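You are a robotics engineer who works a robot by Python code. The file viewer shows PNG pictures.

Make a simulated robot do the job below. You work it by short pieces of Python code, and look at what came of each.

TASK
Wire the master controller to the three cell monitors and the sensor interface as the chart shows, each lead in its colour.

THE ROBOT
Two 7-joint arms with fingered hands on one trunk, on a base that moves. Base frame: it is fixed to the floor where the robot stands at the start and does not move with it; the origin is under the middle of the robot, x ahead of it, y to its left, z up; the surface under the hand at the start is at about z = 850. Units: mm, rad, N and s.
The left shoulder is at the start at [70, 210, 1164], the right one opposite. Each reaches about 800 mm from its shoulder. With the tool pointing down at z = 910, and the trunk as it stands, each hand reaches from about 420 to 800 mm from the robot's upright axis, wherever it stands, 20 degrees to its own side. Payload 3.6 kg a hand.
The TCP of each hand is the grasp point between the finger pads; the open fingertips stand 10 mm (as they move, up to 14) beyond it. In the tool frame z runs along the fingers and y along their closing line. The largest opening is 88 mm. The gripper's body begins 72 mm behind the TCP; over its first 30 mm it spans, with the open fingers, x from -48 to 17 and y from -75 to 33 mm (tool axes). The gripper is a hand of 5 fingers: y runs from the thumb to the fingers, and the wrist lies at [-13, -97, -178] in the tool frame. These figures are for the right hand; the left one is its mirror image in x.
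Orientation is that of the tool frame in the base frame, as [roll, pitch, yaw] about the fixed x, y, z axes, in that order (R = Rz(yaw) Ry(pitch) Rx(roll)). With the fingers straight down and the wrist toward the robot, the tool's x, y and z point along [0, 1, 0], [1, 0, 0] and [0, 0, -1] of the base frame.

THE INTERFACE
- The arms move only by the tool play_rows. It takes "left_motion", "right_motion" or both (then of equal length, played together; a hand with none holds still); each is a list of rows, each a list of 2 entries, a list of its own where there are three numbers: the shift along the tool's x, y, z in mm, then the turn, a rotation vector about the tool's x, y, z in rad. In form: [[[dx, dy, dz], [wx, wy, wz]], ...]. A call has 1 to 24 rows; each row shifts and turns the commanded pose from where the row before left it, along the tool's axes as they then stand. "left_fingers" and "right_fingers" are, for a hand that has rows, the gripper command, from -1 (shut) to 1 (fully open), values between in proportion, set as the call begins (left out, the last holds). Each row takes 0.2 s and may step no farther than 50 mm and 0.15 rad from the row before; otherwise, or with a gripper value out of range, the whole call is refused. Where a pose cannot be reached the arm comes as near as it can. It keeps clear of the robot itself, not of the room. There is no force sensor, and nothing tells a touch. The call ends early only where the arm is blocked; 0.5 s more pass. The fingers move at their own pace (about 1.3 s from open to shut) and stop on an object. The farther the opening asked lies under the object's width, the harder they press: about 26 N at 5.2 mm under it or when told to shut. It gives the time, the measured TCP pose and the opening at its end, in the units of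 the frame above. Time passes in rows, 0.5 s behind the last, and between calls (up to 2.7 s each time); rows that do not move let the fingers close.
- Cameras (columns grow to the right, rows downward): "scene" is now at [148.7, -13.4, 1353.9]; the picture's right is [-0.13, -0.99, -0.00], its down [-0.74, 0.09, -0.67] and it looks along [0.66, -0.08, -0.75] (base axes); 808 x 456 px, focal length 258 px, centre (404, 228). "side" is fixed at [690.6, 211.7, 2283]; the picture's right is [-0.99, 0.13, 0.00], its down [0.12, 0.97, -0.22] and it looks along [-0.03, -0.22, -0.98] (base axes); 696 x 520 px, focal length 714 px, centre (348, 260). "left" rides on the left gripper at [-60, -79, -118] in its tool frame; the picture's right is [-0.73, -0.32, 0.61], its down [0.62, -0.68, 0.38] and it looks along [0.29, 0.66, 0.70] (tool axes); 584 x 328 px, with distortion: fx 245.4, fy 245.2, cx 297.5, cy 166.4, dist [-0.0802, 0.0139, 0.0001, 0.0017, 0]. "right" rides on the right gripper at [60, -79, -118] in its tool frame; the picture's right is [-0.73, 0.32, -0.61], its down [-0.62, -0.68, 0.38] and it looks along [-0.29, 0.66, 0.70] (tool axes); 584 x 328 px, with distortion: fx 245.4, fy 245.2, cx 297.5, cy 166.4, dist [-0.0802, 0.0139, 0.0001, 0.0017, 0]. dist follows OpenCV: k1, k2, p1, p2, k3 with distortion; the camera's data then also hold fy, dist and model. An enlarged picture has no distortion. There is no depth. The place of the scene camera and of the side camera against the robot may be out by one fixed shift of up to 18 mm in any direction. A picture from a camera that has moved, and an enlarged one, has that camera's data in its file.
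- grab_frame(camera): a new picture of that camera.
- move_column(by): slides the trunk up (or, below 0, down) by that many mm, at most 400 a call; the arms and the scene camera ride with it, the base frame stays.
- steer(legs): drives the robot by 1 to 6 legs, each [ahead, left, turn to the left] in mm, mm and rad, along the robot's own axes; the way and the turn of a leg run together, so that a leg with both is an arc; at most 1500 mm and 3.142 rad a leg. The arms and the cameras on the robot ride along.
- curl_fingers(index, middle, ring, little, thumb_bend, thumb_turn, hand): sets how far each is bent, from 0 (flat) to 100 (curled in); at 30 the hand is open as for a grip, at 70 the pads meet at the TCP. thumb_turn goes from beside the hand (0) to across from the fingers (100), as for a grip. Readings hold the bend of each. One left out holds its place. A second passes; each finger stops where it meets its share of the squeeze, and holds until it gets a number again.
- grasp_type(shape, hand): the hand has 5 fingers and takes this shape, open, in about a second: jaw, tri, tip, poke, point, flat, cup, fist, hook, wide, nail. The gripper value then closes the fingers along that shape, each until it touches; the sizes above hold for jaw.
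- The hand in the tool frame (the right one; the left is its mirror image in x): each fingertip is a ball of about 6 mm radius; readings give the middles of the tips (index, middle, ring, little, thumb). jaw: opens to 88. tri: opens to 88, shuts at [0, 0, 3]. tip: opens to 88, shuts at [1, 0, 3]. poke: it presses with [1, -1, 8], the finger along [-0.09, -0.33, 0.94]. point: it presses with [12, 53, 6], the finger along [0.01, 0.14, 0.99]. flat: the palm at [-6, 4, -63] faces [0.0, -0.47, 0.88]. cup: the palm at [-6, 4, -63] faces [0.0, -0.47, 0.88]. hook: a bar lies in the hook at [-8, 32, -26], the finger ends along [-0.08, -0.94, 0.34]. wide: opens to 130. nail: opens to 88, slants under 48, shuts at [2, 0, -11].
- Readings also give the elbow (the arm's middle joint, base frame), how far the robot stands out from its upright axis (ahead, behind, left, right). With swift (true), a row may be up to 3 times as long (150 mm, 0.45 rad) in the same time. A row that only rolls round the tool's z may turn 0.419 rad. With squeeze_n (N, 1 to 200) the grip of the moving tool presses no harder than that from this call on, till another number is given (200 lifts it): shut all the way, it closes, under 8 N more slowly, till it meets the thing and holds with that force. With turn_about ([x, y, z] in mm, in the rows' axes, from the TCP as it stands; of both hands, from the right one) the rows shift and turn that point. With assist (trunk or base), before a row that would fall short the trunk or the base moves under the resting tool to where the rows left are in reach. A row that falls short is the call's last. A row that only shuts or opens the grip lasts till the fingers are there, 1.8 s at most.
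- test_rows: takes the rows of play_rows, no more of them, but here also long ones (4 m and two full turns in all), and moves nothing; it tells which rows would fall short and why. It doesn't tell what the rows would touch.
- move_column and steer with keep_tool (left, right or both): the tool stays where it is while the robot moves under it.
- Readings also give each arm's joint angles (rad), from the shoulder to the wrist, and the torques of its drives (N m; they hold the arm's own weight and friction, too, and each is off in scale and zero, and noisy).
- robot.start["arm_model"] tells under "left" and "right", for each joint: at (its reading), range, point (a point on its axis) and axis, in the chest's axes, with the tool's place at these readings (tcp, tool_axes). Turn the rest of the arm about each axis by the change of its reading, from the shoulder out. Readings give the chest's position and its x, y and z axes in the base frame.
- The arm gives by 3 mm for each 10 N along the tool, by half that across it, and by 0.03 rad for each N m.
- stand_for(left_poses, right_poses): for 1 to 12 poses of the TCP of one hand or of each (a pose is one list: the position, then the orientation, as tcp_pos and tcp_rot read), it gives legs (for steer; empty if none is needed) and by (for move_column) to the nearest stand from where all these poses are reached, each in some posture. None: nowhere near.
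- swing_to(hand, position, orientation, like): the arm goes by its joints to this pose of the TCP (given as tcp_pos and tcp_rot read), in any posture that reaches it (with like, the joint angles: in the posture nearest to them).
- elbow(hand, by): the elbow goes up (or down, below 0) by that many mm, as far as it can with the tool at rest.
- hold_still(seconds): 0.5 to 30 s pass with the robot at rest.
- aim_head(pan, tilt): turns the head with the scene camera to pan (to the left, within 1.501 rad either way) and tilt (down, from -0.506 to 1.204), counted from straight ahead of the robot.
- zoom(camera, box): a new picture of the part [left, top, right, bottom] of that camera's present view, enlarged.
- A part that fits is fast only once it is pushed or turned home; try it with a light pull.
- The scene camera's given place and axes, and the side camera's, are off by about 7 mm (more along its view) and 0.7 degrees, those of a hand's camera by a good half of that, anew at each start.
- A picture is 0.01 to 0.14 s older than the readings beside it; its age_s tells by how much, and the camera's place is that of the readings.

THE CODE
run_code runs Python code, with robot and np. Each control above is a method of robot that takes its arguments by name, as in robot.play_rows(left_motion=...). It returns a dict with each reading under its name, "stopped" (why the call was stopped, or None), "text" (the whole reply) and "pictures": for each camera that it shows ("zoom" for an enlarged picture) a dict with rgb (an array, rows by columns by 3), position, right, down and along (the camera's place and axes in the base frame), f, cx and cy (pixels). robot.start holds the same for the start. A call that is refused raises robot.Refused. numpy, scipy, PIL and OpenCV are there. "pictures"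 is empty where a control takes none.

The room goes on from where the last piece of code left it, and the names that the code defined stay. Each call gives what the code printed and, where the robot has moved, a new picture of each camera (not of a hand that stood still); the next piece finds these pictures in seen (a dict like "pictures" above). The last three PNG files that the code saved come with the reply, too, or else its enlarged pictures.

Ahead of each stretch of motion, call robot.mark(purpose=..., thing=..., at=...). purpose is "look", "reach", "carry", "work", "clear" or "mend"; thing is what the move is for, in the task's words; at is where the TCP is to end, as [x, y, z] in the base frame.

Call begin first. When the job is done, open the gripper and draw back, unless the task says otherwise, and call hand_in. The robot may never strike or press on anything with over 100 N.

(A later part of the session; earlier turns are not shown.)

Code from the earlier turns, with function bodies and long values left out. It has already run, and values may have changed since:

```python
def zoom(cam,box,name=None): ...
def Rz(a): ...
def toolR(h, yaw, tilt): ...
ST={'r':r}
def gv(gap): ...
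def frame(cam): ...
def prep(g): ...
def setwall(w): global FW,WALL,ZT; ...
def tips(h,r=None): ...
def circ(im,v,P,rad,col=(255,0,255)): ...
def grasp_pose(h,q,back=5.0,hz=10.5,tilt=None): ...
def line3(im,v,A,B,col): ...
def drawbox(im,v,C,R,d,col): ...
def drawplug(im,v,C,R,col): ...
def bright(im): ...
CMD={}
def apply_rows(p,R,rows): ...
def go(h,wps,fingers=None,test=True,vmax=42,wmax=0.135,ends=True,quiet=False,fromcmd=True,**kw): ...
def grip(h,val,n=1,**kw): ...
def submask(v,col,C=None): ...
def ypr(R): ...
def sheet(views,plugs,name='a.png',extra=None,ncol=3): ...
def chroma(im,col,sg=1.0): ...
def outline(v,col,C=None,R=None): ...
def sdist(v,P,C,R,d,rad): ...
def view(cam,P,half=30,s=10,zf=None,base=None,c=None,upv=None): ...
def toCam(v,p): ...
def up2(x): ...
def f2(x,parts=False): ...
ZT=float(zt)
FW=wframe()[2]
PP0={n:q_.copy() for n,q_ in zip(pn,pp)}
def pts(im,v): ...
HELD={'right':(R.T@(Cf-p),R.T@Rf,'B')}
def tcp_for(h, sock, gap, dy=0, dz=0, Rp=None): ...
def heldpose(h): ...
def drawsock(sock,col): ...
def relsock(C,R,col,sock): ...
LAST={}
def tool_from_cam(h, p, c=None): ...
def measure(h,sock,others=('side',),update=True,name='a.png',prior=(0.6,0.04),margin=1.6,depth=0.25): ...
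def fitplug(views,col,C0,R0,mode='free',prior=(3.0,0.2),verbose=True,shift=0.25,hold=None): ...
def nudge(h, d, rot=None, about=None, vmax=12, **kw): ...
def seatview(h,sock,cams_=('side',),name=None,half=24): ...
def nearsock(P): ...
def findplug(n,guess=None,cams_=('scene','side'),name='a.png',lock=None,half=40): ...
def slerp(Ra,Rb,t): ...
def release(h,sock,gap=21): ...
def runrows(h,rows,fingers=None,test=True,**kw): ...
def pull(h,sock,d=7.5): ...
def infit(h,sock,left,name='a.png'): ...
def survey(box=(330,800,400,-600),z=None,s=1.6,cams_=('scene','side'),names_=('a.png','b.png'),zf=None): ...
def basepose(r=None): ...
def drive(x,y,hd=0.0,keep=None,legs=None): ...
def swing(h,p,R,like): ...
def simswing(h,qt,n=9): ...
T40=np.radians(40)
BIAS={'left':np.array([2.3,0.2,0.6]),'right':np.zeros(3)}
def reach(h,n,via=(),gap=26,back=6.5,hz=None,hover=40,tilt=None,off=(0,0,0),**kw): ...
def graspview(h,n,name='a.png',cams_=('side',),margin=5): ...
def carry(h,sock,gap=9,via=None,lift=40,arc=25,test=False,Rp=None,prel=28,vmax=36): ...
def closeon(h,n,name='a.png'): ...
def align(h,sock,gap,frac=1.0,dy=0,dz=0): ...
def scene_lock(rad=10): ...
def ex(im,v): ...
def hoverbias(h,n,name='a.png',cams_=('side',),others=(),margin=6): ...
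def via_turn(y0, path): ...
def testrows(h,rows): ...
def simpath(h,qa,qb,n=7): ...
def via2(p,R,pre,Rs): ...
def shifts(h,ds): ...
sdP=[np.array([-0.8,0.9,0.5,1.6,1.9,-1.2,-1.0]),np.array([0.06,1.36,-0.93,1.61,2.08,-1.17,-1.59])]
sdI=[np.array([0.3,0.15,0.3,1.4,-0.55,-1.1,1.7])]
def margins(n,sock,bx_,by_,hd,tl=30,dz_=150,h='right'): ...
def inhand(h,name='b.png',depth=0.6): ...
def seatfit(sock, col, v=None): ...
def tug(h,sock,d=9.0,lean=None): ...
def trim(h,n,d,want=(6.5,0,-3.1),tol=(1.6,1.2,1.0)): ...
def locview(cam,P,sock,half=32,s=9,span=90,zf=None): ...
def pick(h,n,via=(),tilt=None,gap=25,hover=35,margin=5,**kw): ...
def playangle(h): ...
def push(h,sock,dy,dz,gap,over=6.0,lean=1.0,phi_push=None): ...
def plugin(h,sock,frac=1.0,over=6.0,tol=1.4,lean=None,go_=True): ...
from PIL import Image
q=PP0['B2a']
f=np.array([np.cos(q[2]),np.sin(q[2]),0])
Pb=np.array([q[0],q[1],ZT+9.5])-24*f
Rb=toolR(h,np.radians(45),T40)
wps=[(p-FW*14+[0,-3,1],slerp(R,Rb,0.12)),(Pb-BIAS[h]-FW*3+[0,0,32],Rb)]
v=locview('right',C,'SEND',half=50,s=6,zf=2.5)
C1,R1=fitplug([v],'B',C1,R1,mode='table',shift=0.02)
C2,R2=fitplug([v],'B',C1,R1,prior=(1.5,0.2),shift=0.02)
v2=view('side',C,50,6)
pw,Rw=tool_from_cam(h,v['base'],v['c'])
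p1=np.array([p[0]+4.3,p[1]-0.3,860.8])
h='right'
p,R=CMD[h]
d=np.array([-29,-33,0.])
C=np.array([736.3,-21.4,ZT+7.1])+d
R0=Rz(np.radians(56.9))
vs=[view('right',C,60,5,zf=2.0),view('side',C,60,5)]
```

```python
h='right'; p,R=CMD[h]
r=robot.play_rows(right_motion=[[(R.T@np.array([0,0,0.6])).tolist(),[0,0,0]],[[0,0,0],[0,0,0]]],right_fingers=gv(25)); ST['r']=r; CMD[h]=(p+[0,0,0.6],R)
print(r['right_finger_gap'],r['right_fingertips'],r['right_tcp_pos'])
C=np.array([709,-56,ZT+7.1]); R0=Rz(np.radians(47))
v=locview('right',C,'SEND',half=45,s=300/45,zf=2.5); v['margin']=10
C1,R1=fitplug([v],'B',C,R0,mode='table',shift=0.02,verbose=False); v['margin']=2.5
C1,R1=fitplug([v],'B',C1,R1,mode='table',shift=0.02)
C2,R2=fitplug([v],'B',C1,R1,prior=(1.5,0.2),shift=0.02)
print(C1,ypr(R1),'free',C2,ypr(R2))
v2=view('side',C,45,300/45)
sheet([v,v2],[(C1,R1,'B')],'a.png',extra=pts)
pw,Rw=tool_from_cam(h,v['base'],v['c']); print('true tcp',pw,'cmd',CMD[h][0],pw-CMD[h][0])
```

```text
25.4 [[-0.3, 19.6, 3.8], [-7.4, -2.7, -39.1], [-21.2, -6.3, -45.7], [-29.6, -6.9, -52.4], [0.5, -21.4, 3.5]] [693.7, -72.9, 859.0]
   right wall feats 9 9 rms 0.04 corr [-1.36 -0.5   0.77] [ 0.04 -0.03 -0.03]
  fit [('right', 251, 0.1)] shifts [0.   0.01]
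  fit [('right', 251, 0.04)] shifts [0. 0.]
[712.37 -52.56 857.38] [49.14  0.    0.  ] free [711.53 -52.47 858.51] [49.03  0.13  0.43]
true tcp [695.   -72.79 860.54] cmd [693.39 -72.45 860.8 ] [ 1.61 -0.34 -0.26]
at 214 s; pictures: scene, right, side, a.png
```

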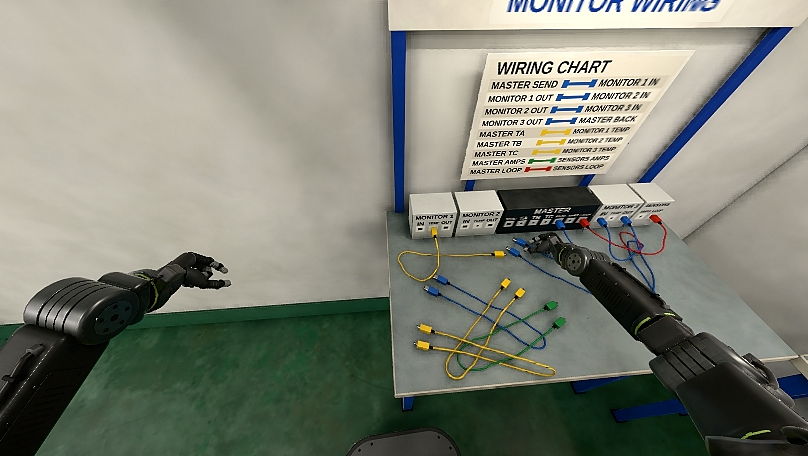

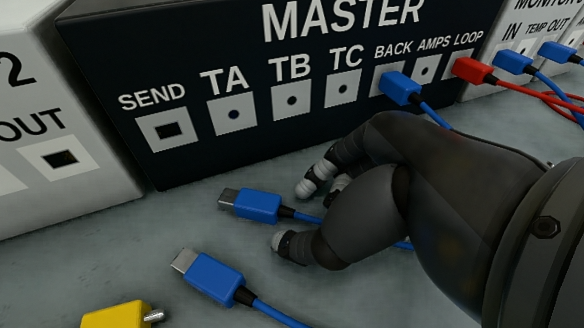

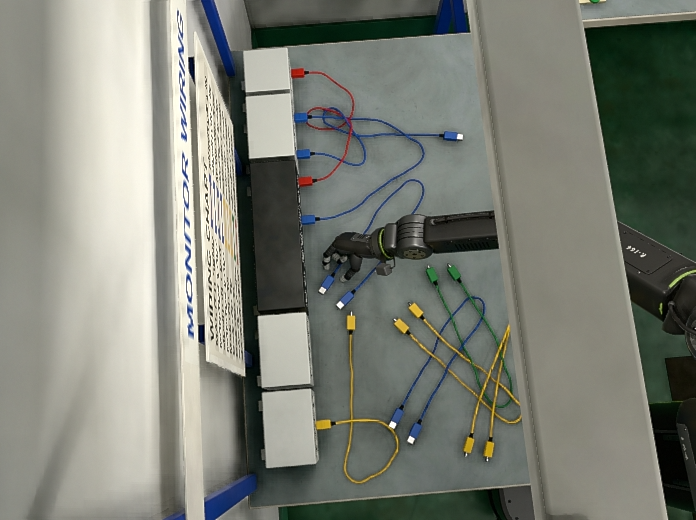

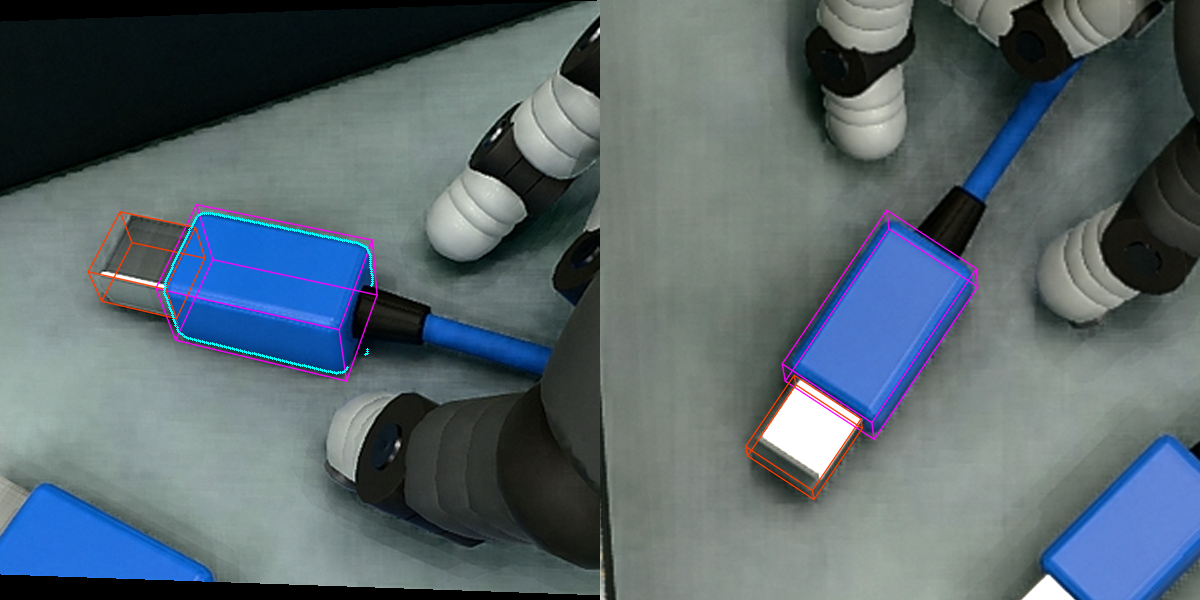

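```python
h='right'; n='B2a'
PP0[n]=np.array([711.6,-52.5,np.radians(49.1)])
p,R=CMD[h]; f=Rz(PP0[n][2])[:,0]
Pg=np.array([711.6,-52.5,860.7])-6.5*f; Rg=toolR(h,PP0[n][2],T40)
robot.mark(purpose='reach',thing='plug of the blue lead',at=Pg.tolist())
pn=p+(Pg-pw)
go(h,[(pn,Rg)],vmax=8,wmax=0.05)
d=graspview(h,n,'c.png'); print(tips(h)[[0,4]])
```

```text
right pos [706.9, -57.0, 859.7] gap 24.2 q [0.443, 0.764, -0.555, 0.899, 1.342, -0.295, 0.497] stopped None base [103.5, 388.2, -0.005] chest [105.0, 385.8, 1315.0]
  err [ 1.17  0.07 -1.26] [ 0.27  0.15 -0.1 ] 3 rows
  fit [('right', 218, 0.05)] shifts [-0. -0.]
  plug in tool [ 3.23 -0.03  6.15] | plug minus TCP (plug axes) [ 6.43  0.02 -2.63] | seen minus known [-1.8  -2.45  2.09] dyaw 0.4
[[722.12 -66.44 856.53]
 [694.09 -43.37 857.72]]
at 215 s; pictures: scene, right, side, c.png
```

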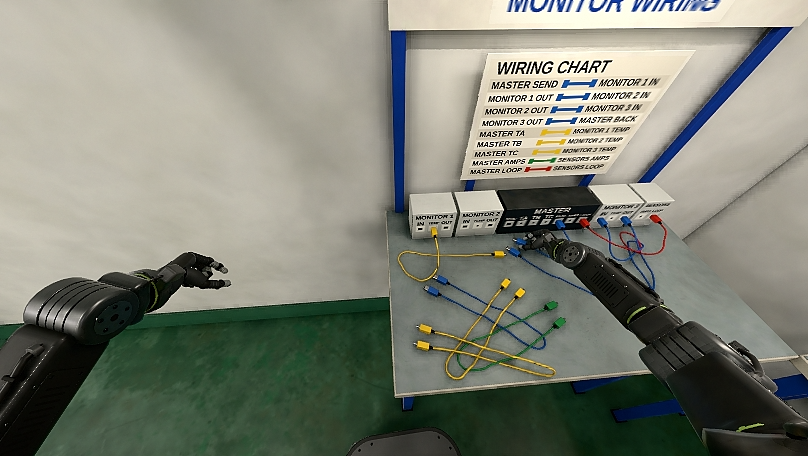

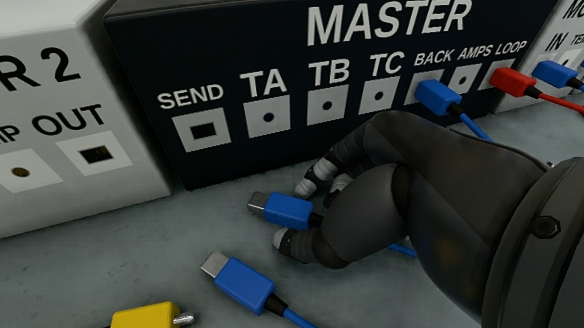

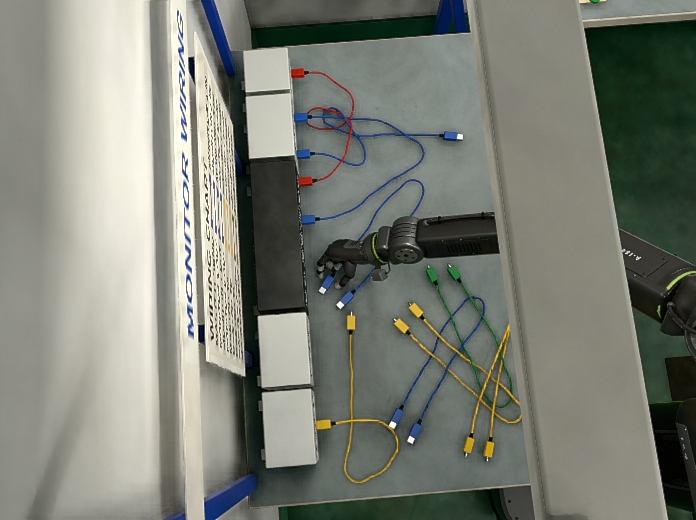

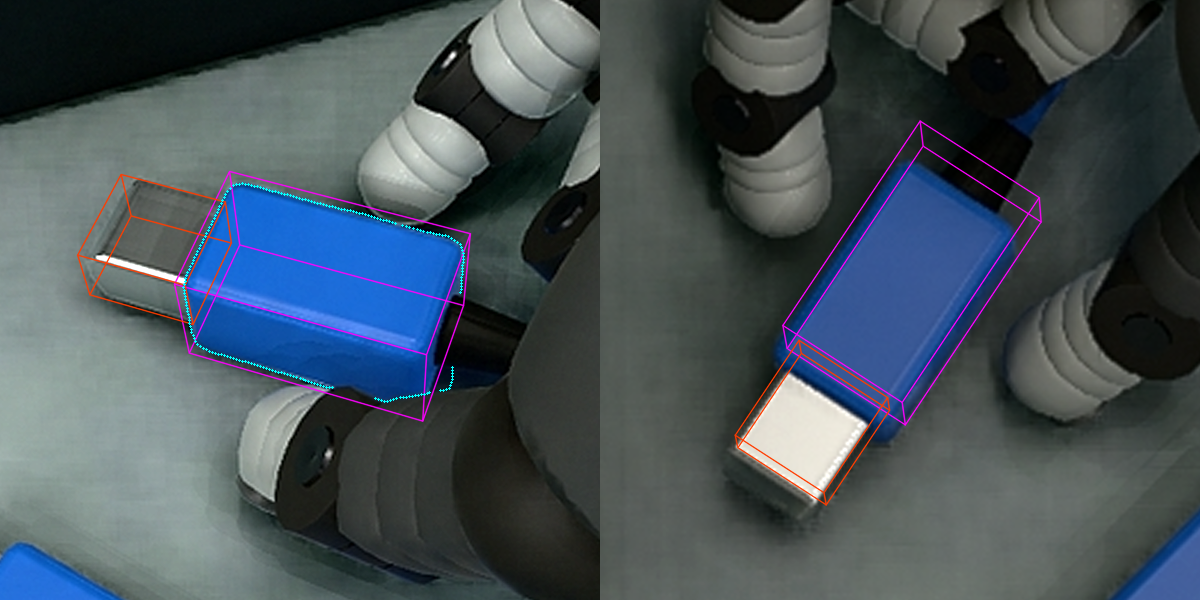

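```python
closeon('right','B2a','b.png'); print('play',playangle('right'))
def tipavg(h,n=1):
    r=ST['r']; t=np.array(r[h+'_fingertips']); return t[0],t[4]
def gripinfo(h):
    c,Rh,col=HELD[h]; a,b=tipavg(h)
    print('  tips in plug axes: index',Rh.T@(a-c),'thumb',Rh.T@(b-c),'play',round(playangle(h),1),'gap',ST['r'][h+'_finger_gap'])
gripinfo('right')
```

```text
gap 8.0 tips [1.3, 8.9, 3.4] [-1.0, -13.2, 2.4] pos [706.9, -57.2, 859.6] None
  fit [('right', 191, 0.05)] shifts [ 0. -0.]
  held [ 3.06 -1.76  5.63] was [ 3.23 -0.03  6.15] turned [-1.62  0.41  3.79]
play -4.390777381362282
  tips in plug axes: index [ -3.59 -10.42   0.25] thumb [-4.29 11.81  0.14] play -4.4 gap 8.0
at 217 s; pictures: scene, right, side, b.png
```

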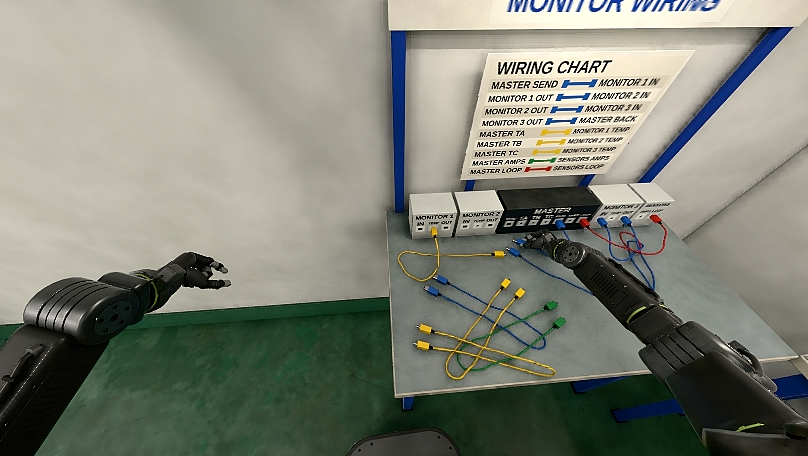

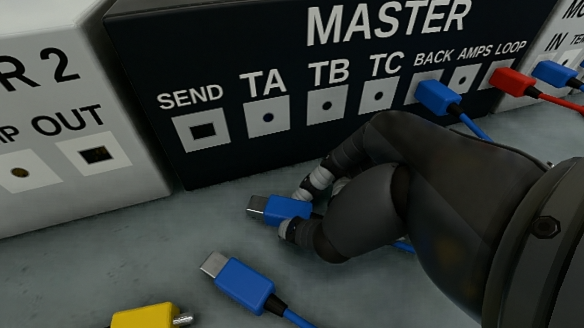

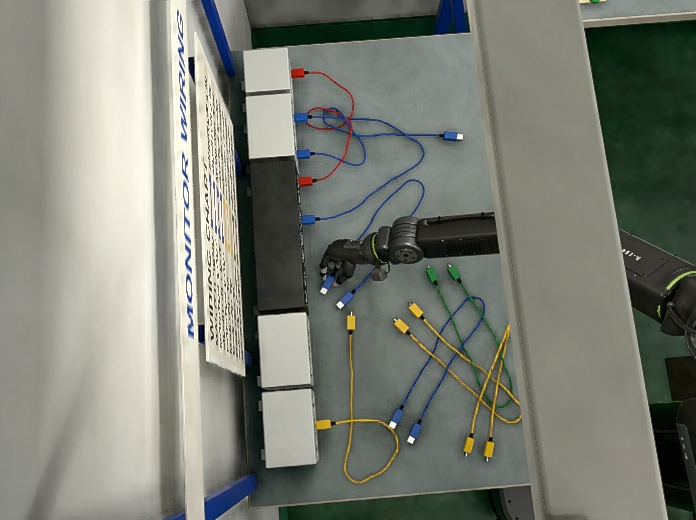

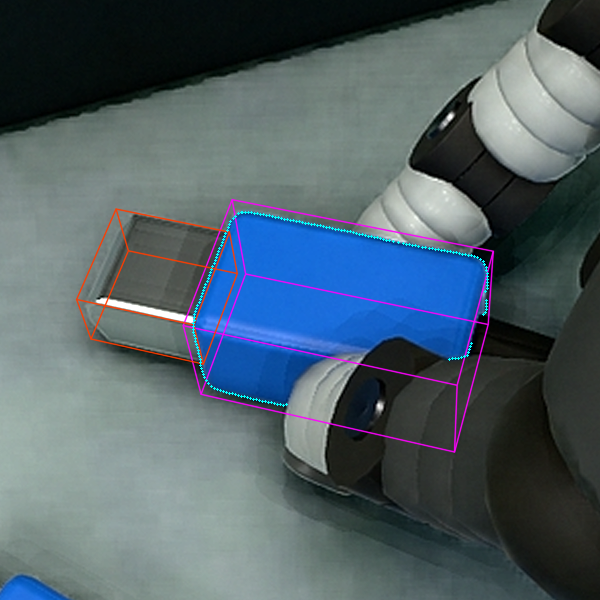

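```python
inhand('right'); print(playangle('right'))
r=robot.hold_still(seconds=0.5); ST['r']=r; gripinfo('right'); print(r['right_fingertips'], {k:v for k,v in r.items() if 'bend' in k or 'curl' in k})
```

```text
fit [('right', 187, 0.04)] shifts [ 0. -0.]
  held [ 3.15 -1.83  5.49] was [ 3.06 -1.76  5.63] turned [-0.02  0.06 -0.01]
-4.396729370403374
  tips in plug axes: index [ -3.57 -10.5    0.08] thumb [-4.28 11.73 -0.02] play -4.4 gap 8.0
[[1.3, 8.9, 3.4], [-6.9, -2.0, -48.6], [-21.0, -5.2, -53.7], [-31.0, -5.7, -59.5], [-1.0, -13.2, 2.4]] {'left_bend': [60.0, 93.0, 95.0, 96.0, 59.0, 100.0], 'right_bend': [67.0, 100.0, 100.0, 100.0, 63.0, 100.0]}
at 217 s; pictures: scene, side, b.png
```

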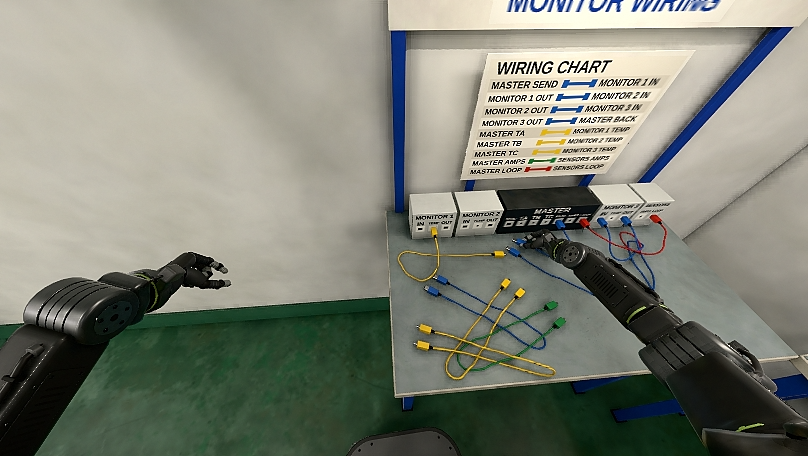

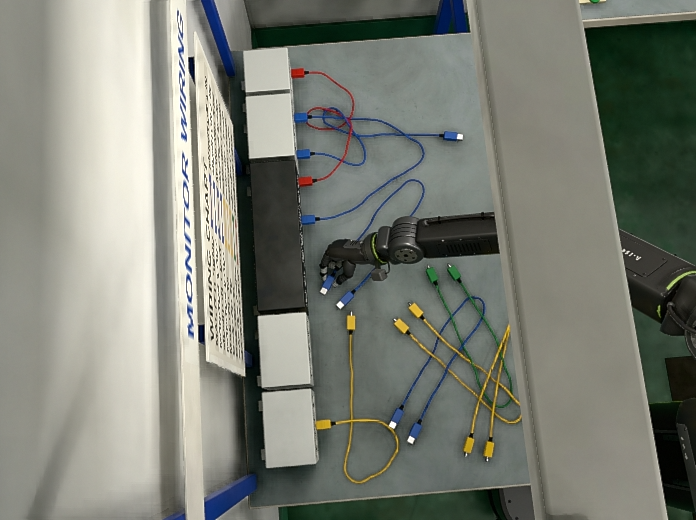

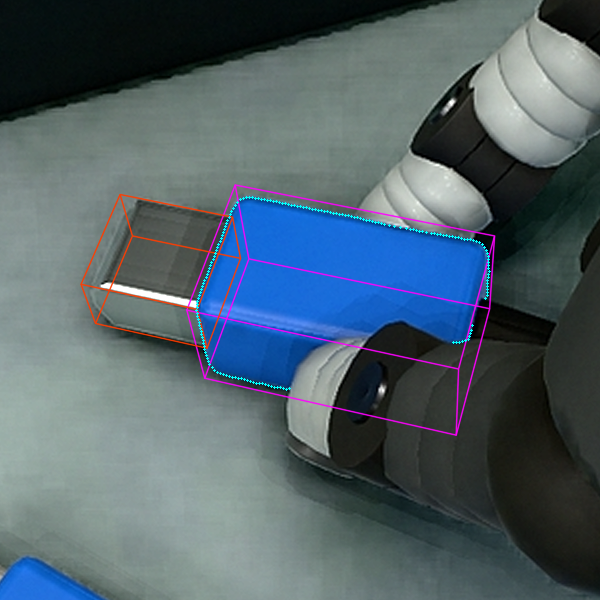

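```python
_measure=measure
def measure(h,sock,**kw):
    e,a=_measure(h,sock,**kw)
    if LAST['vs'][0].get('P') is None: raise RuntimeError('plug not seen in the hand')
    t=np.array(ST['r'][h+'_fingertips'])
    if np.linalg.norm(t[0]-t[4])<17: raise RuntimeError('pinch is empty?')
    gripinfo(h); return e,a
h='right'
carry(h,'SEND',gap=10,lift=30,arc=8,prel=18,vmax=30)
measure(h,'SEND',prior=(1.2,0.12),margin=3.5,depth=0.5)
```

```text
right pos [710.8, -16.3, 904.1] gap 7.7 q [0.367, 0.241, -0.059, 1.265, -0.527, -1.138, 2.086] stopped None base [103.5, 388.2, -0.005] chest [105.1, 386.4, 1314.2]
   right wall feats 7 10 rms 0.07 corr [-2.07  1.13  0.17] [ 0.05 -0.16 -0.08]
  as held: [-10.17   1.16   1.29] [0.13 0.19 0.03]
  fit [('right', 175, 0.04)] shifts [0. 0.]
  TIP vs socket [-9.27 -0.07  1.31] ypr [-1.07 -0.88  1.25] | moved in hand [0.41 0.6  0.97] turned [ 1.22 -1.09 -1.19]
  tips in plug axes: index [-4.25 -9.91  0.86] thumb [-4.85 11.25  0.95] play -2.7 gap 7.7
at 221 s; pictures: scene, right, side, a.png
```

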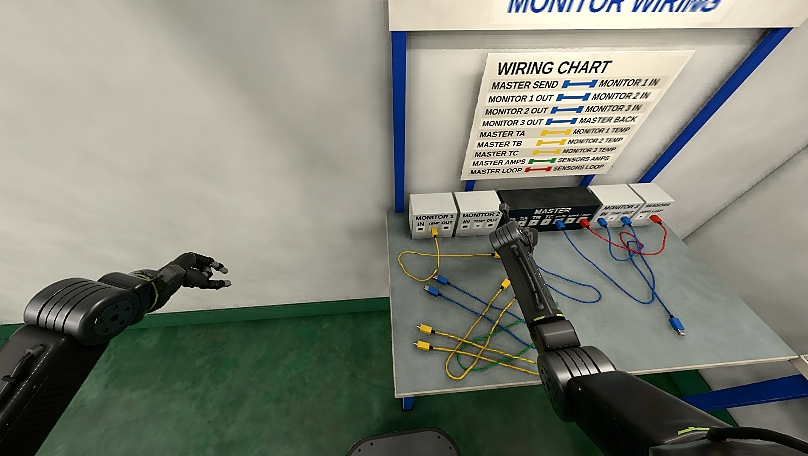

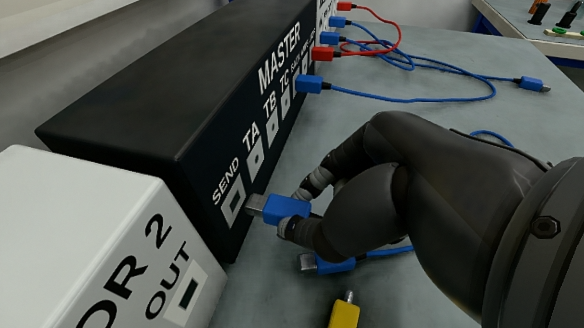

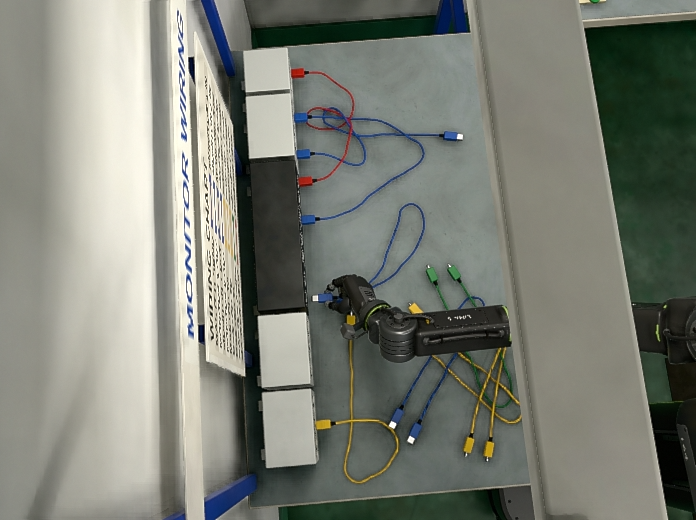

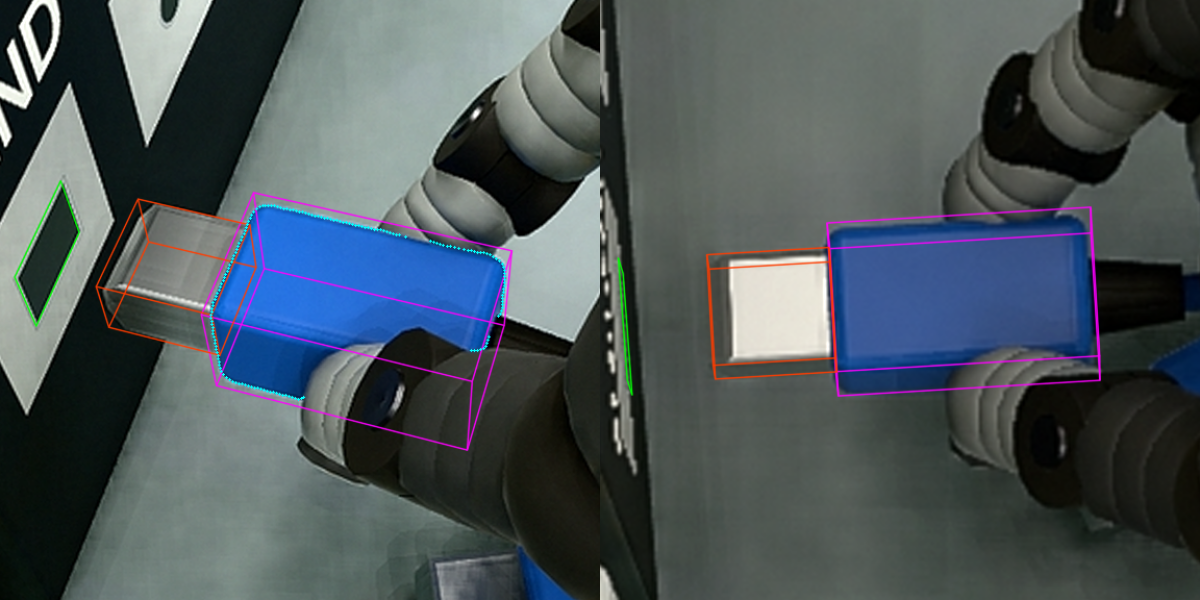

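```python
plugin('right','SEND')
```

```text
right pos [717.2, -16.3, 902.2] gap 7.7 q [0.387, 0.243, -0.073, 1.229, -0.541, -1.124, 2.079] stopped None base [103.5, 388.2, -0.005] chest [105.2, 386.3, 1314.2]
  err [-0.22 -0.23 -1.37] [-0.16 -0.07 -0.08] 1 rows
   right wall feats 6 9 rms 0.07 corr [-1.31  0.52 -0.23] [-0.07 -0.2  -0.03]
  as held: [-3.28 -0.22  0.17] [-0.16 -0.42 -0.07]
  fit [('right', 175, 0.04)] shifts [0. 0.]
  TIP vs socket [-3.18 -0.18  0.33] ypr [ 0.17 -0.99 -0.22] | moved in hand [0.01 0.11 0.16] turned [-0.15 -0.58  0.33]
  tips in plug axes: index [-4.4  -9.77  0.99] thumb [-4.87 11.4   1.15] play -3.1 gap 7.7
  play -3.1 roll by 1.9
right pos [735.2, -17.5, 903.3] gap 7.9 q [0.482, 0.222, -0.072, 1.094, -0.555, -1.101, 2.107] stopped None base [103.4, 388.2, -0.005] chest [101.8, 386.8, 1315.2]
  give [-4.65 -1.99 -0.18] torques [14.78, 1.88, -0.32, 5.95, -0.18, 1.91, 0.3] tips [1.6, 10.0, 2.9] [-1.8, -10.9, 1.3]
  seat SEND: out by -0.17 mm, side -0.74, skew 3.2 deg (193 pts)
at 223 s; pictures: scene, right, side, b.png, a.png
```

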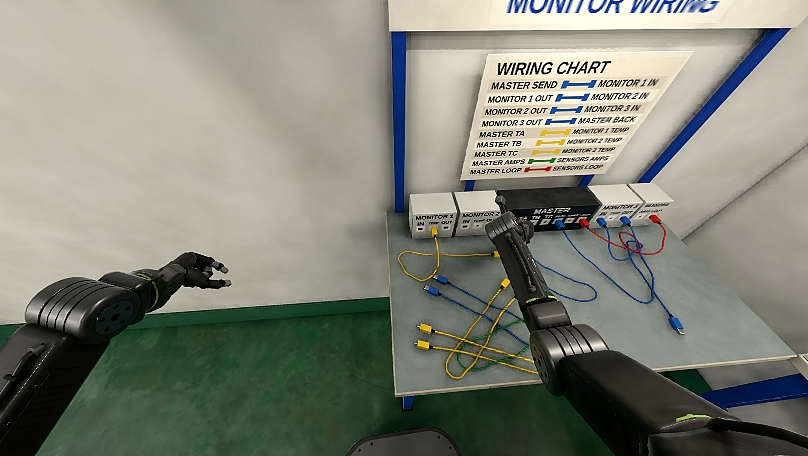

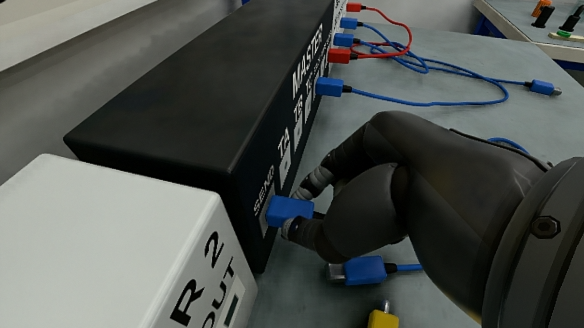

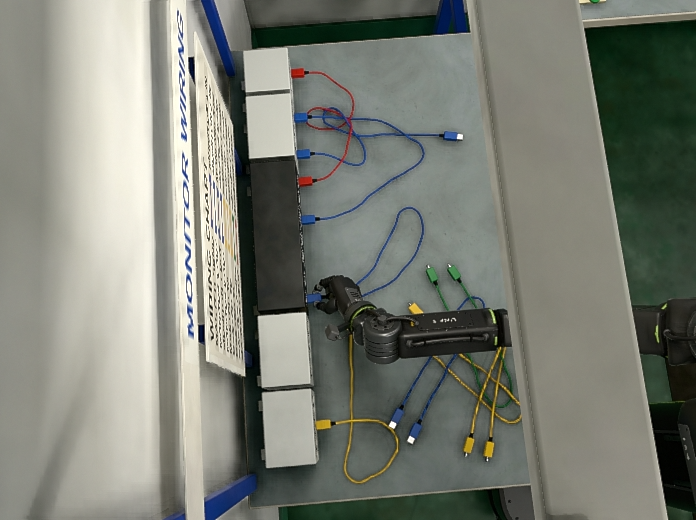

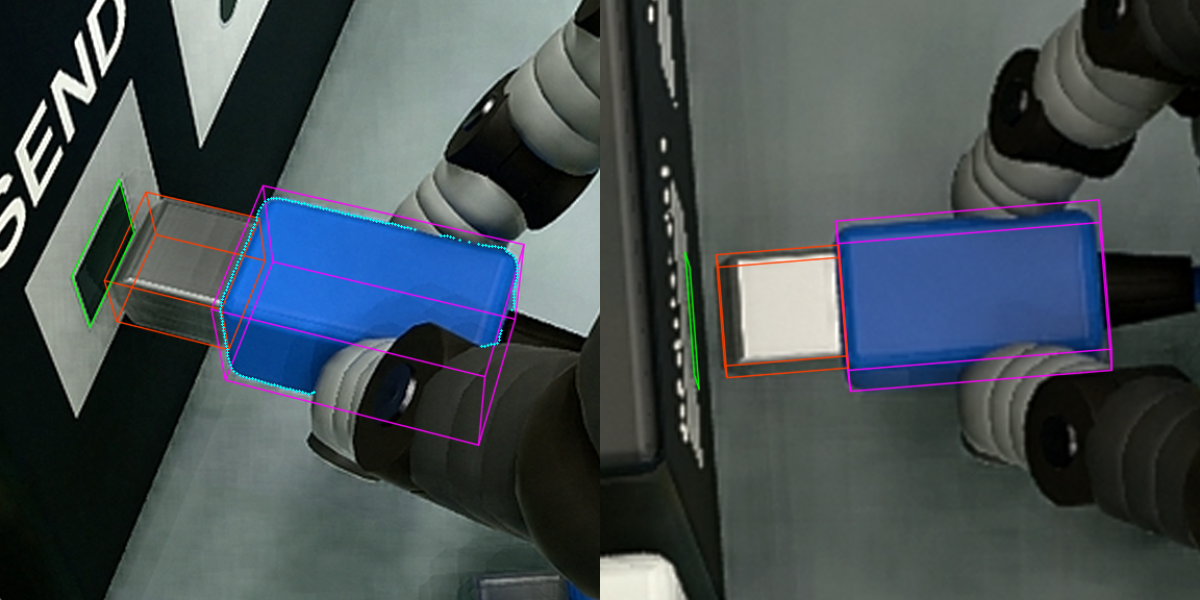

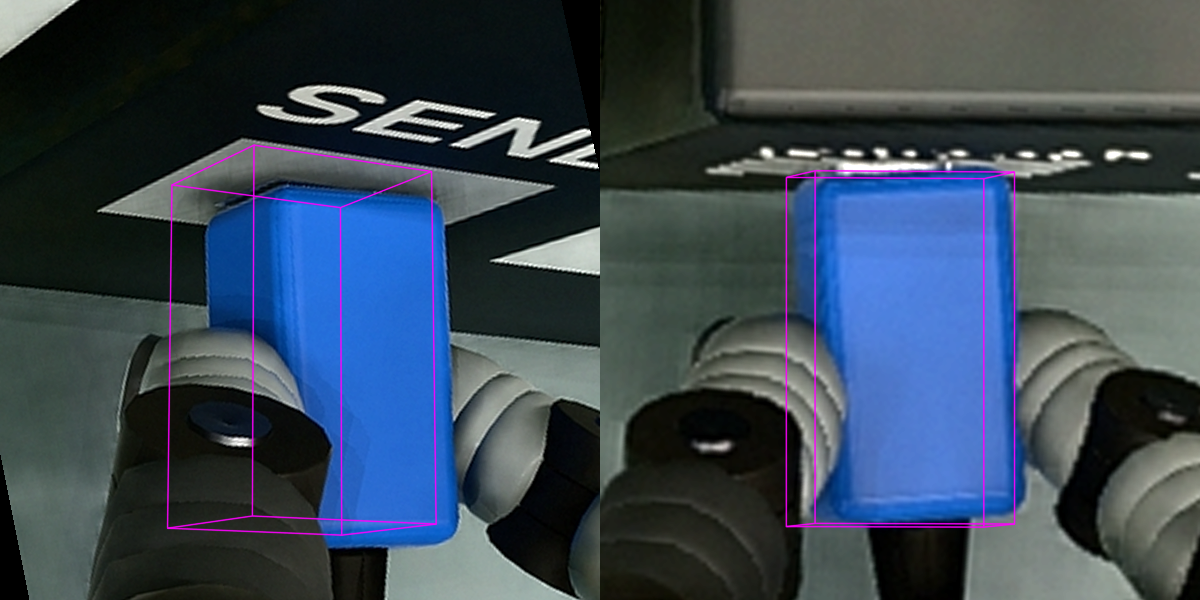

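```python
tug('right','SEND')
```

```text
right pos [733.2, -16.2, 904.1] gap 7.9 q [0.454, 0.239, -0.089, 1.14, -0.532, -1.117, 2.112] stopped None base [103.7, 388.2, -0.003] chest [105.6, 385.6, 1314.8]
  give [2.3  0.61 0.62] torques [10.09, 4.33, 1.57, 3.91, -0.43, -0.28, 0.08] tips [1.2, 9.1, 3.0] [1.3, -11.9, 2.1]
  seat SEND: out by -0.32 mm, side 0.32, skew 0.4 deg (201 pts)
at 224 s; pictures: scene, side, c.png
```

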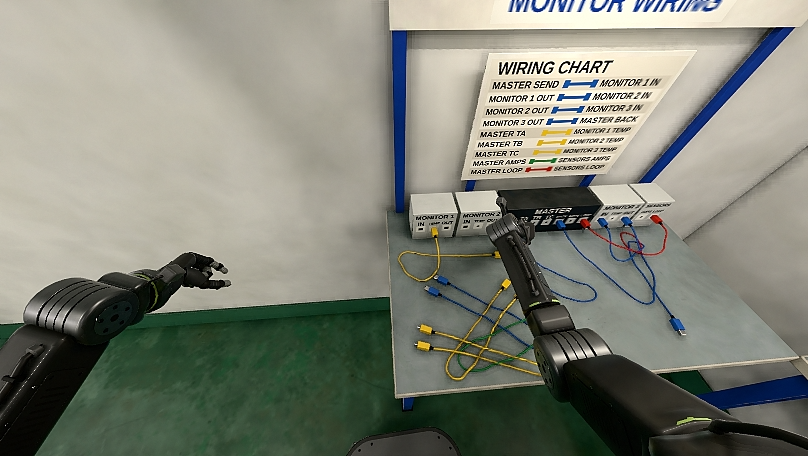

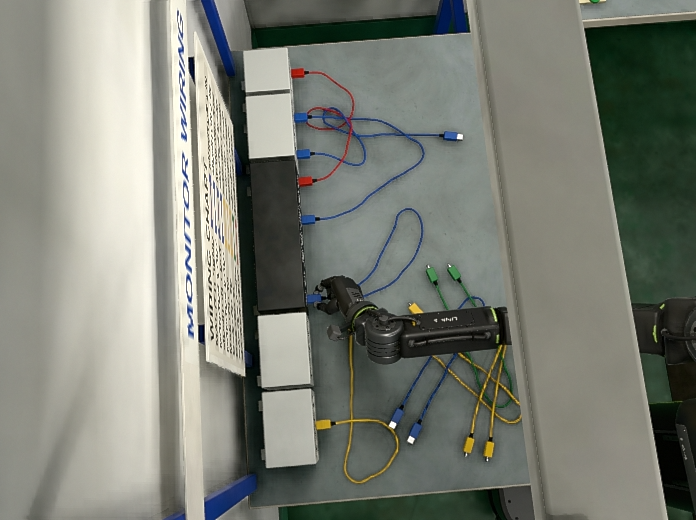

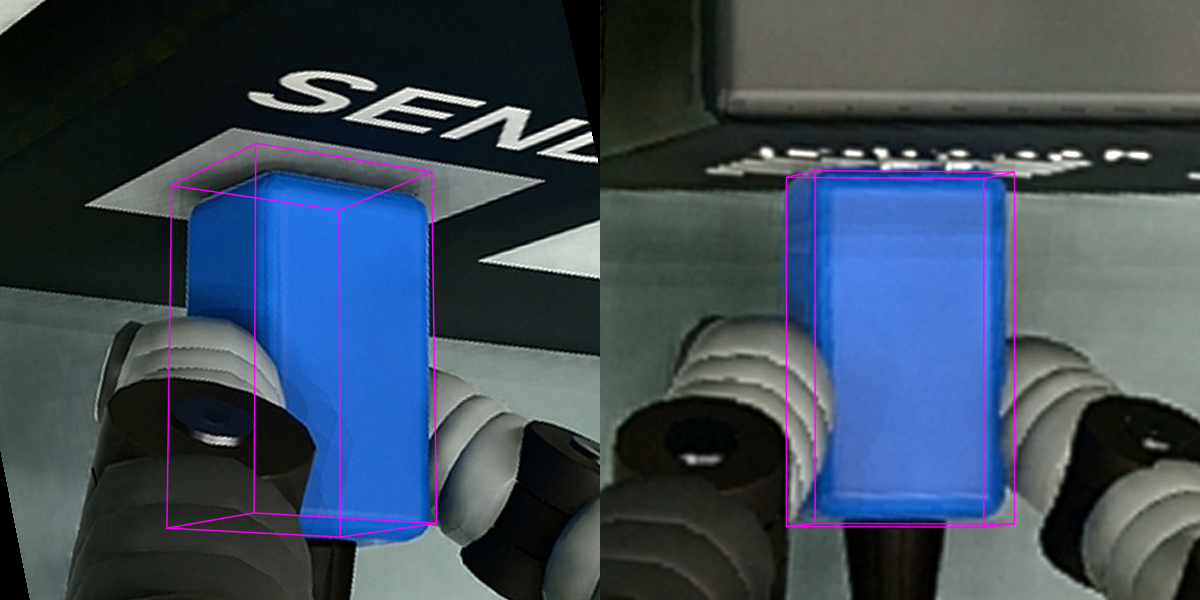

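```python
base=frame('right')
def backproj(c,uv,z):
    d=np.array(c['along'])+np.array(c['right'])*(uv[0]-c['cx'])/c['f']+np.array(c['down'])*(uv[1]-c['cy'])/c['f']
    return np.array(c['position'])+d*(z-c['position'][2])/d[2]
C=backproj(base,(364,270),ZT+7.1); print(C)
R0=Rz(np.radians(15))
v=locview('right',C,'SEND',half=60,s=5,zf=2.5); v['margin']=12
C1,R1=fitplug([v],'B',C,R0,mode='table',shift=0.02,verbose=False); v['margin']=2.5
C1,R1=fitplug([v],'B',C1,R1,mode='table',shift=0.02)
C2,R2=fitplug([v],'B',C1,R1,prior=(1.5,0.2),shift=0.02)
print(C1,ypr(R1),'free',C2,ypr(R2))
v2=view('side',C,60,5)
sheet([v,v2],[(C1,R1,'B')],'a.png',extra=pts)
Image.fromarray(np.array(zoom('right',[200,100,584,328])['rgb'],dtype=np.uint8)).save('b.png')
```

```text
[682.7   -8.32 857.38]
   right wall feats 4 5 rms 0.03 corr [-1.02  0.2  -0.62] [-0.   -0.11 -0.05]
  fit [('right', 356, 0.09)] shifts [-0.  0.]
  fit [('right', 356, 0.1)] shifts [-0.  0.]
[688.46  -5.58 857.38] [13.66  0.    0.  ] free [687.47  -6.93 854.27] [11.84  5.55  3.96]
at 224 s; pictures: a.png, b.png
```

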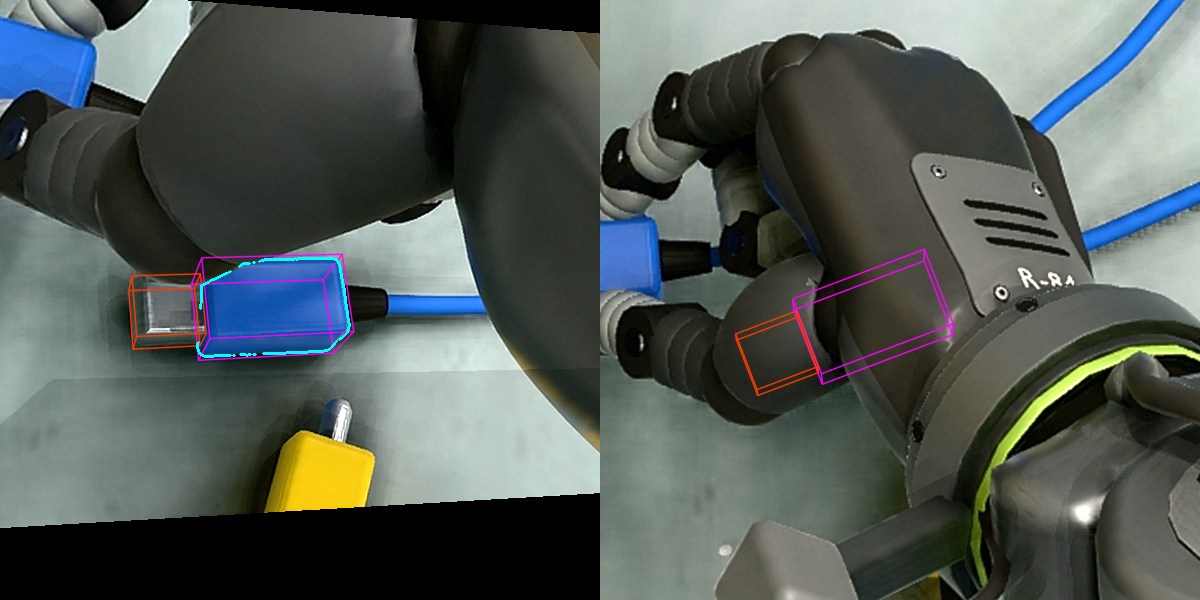

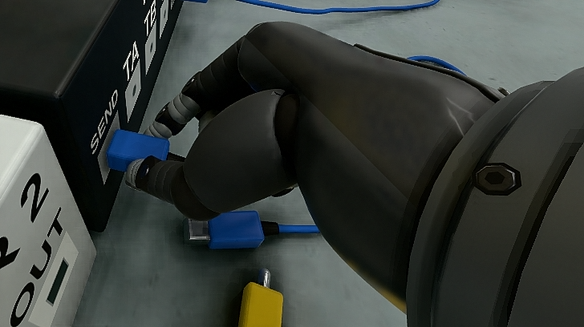

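```python
PP0['B2b']=np.array([688.5,-5.6,np.radians(13.7)])
```

```text
at 224 s; pictures: none, as the robot has not moved
```

```python
for by in (520,560,600,640,680):
    print(by,[ (n,s,margins(n,s,110,by,0,40)) for n,s in (('B1a','M1OUT'),('B1b','M2IN'),('B2b','M1IN'),('Y3a','M2T'))])
print(sdP,sdI)
o=survey((380,780,400,-150),s=2.2,cams_=('side',),names_=('a.png',))
```

```text
520 [('B1a', 'M1OUT', (0.82, 0.37)), ('B1b', 'M2IN', (0.74, 0.44)), ('B2b', 'M1IN', (0.71, 0.27)), ('Y3a', 'M2T', (0.5, 0.5))]
560 [('B1a', 'M1OUT', (0.87, 0.42)), ('B1b', 'M2IN', (0.79, 0.5)), ('B2b', 'M1IN', (0.8, 0.32)), ('Y3a', 'M2T', (0.54, 0.56))]
600 [('B1a', 'M1OUT', (0.96, 0.47)), ('B1b', 'M2IN', (0.87, 0.56)), ('B2b', 'M1IN', (0.5, 0.37)), ('Y3a', 'M2T', (0.59, 0.63))]
640 [('B1a', 'M1OUT', (1.07, 0.53)), ('B1b', 'M2IN', (0.91, 0.63)), ('B2b', 'M1IN', (-1.0, 0.42)), ('Y3a', 'M2T', (0.68, 0.68))]
680 [('B1a', 'M1OUT', (1.1, 0.6)), ('B1b', 'M2IN', (0.95, 0.67)), ('B2b', 'M1IN', (-1.0, 0.47)), ('Y3a', 'M2T', (0.66, 0.34))]
[array([-0.8,  0.9,  0.5,  1.6,  1.9, -1.2, -1. ]), array([ 0.06,  1.36, -0.93,  1.61,  2.08, -1.17, -1.59])] [array([ 0.3 ,  0.15,  0.3 ,  1.4 , -0.55, -1.1 ,  1.7 ])]
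at 224 s; pictures: a.png
```

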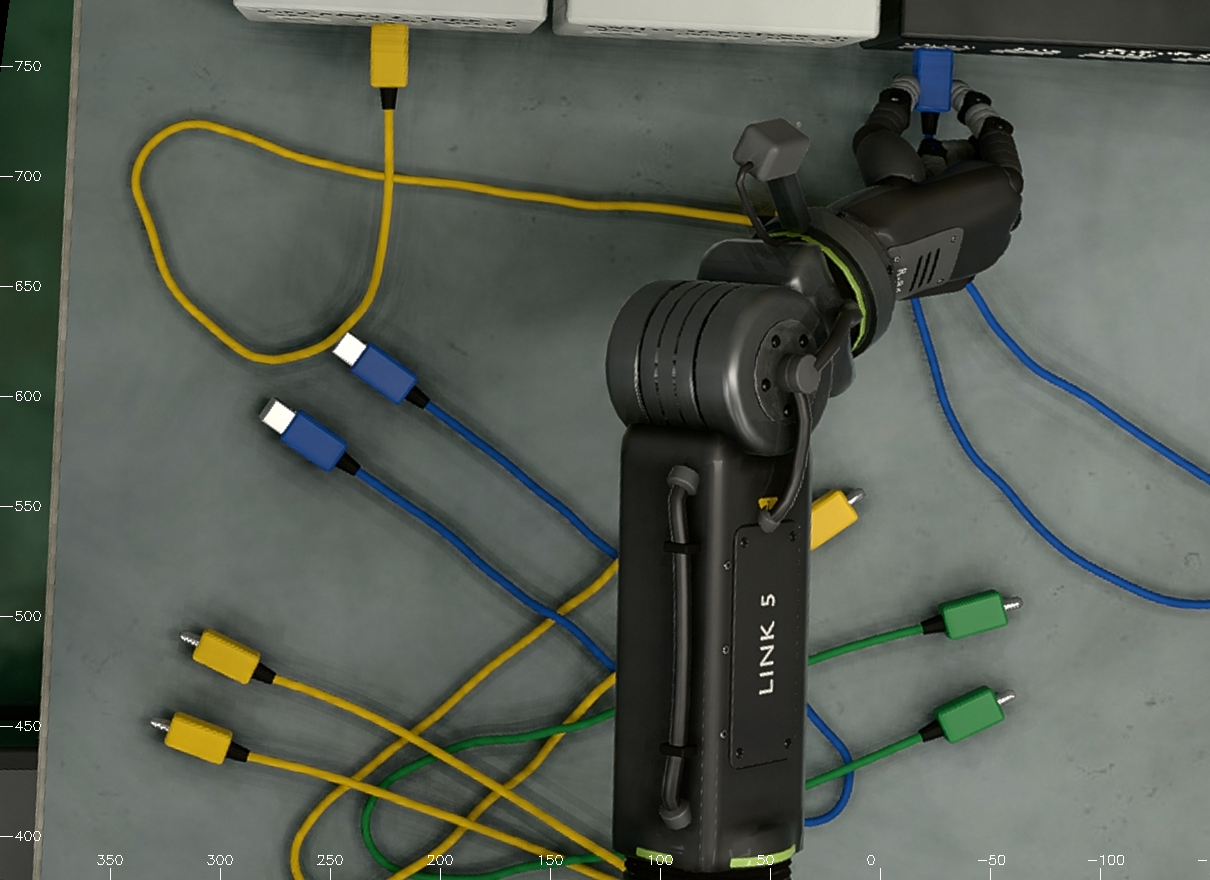

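```python
lk=scene_lock()
findplug('B1a',lock=lk,name='b.png'); findplug('B1b',lock=lk,name='c.png')
h='right'
via=release(h,'SEND')
q=PP0['B1a']; Pg,Rg=grasp_pose(h,q,6.5,9.5,T40)
BY=572; b=basepose(); d=np.array([110-b[0],BY-b[1],0])
robot.mark(purpose='reach',thing='plug of the blue lead',at=Pg.tolist())
Ph=Pg-BIAS[h]-d+[0,0,70]
p,R=via[-1]
go(h,via+[((p+Ph)/2+[0,0,12],slerp(R,Rg,0.5)),(Ph,Rg)])
drive(110,BY,0)
```

```text
scene feats 39 rms 0.07 corr [ 0.09  0.14 -0.38] [ 0.   -0.01 -0.  ]
  fit [('scene', 285, 0.17), ('side', 243, 0.06)] shifts [ 0.03 -0.13  0.18  0.04]
B1a [610.34 225.57 857.38] yaw 54.0 | free fit [610.26 225.64 857.89] [54.05 -0.66  0.35]
  fit [('scene', 284, 0.16), ('side', 249, 0.08)] shifts [ 0.01 -0.19  0.25  0.01]
B1b [579.72 257.29 857.38] yaw 55.0 | free fit [579.68 257.34 857.81] [55.01 -0.72 -0.41]
released gap 22.7 [732.3, -17.7, 902.9]
right pos [598.5, 38.2, 931.4] gap 22.4 q [-0.183, 0.883, -0.131, 1.81, 0.534, -0.565, 1.314] stopped None base [103.5, 388.2, -0.005] chest [103.7, 385.0, 1315.1]
  err [0.92 0.84 0.08] [-0.06  0.13 -0.37] 11 rows
base [105.8 570.6] heading -0.09 stopped None
   left reading-cmd [ 2.04  0.69 -0.8 ]
   right reading-cmd [ 3.99  1.94 -0.82]
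at 230 s; pictures: scene, right, left, side, b.png, c.png
```

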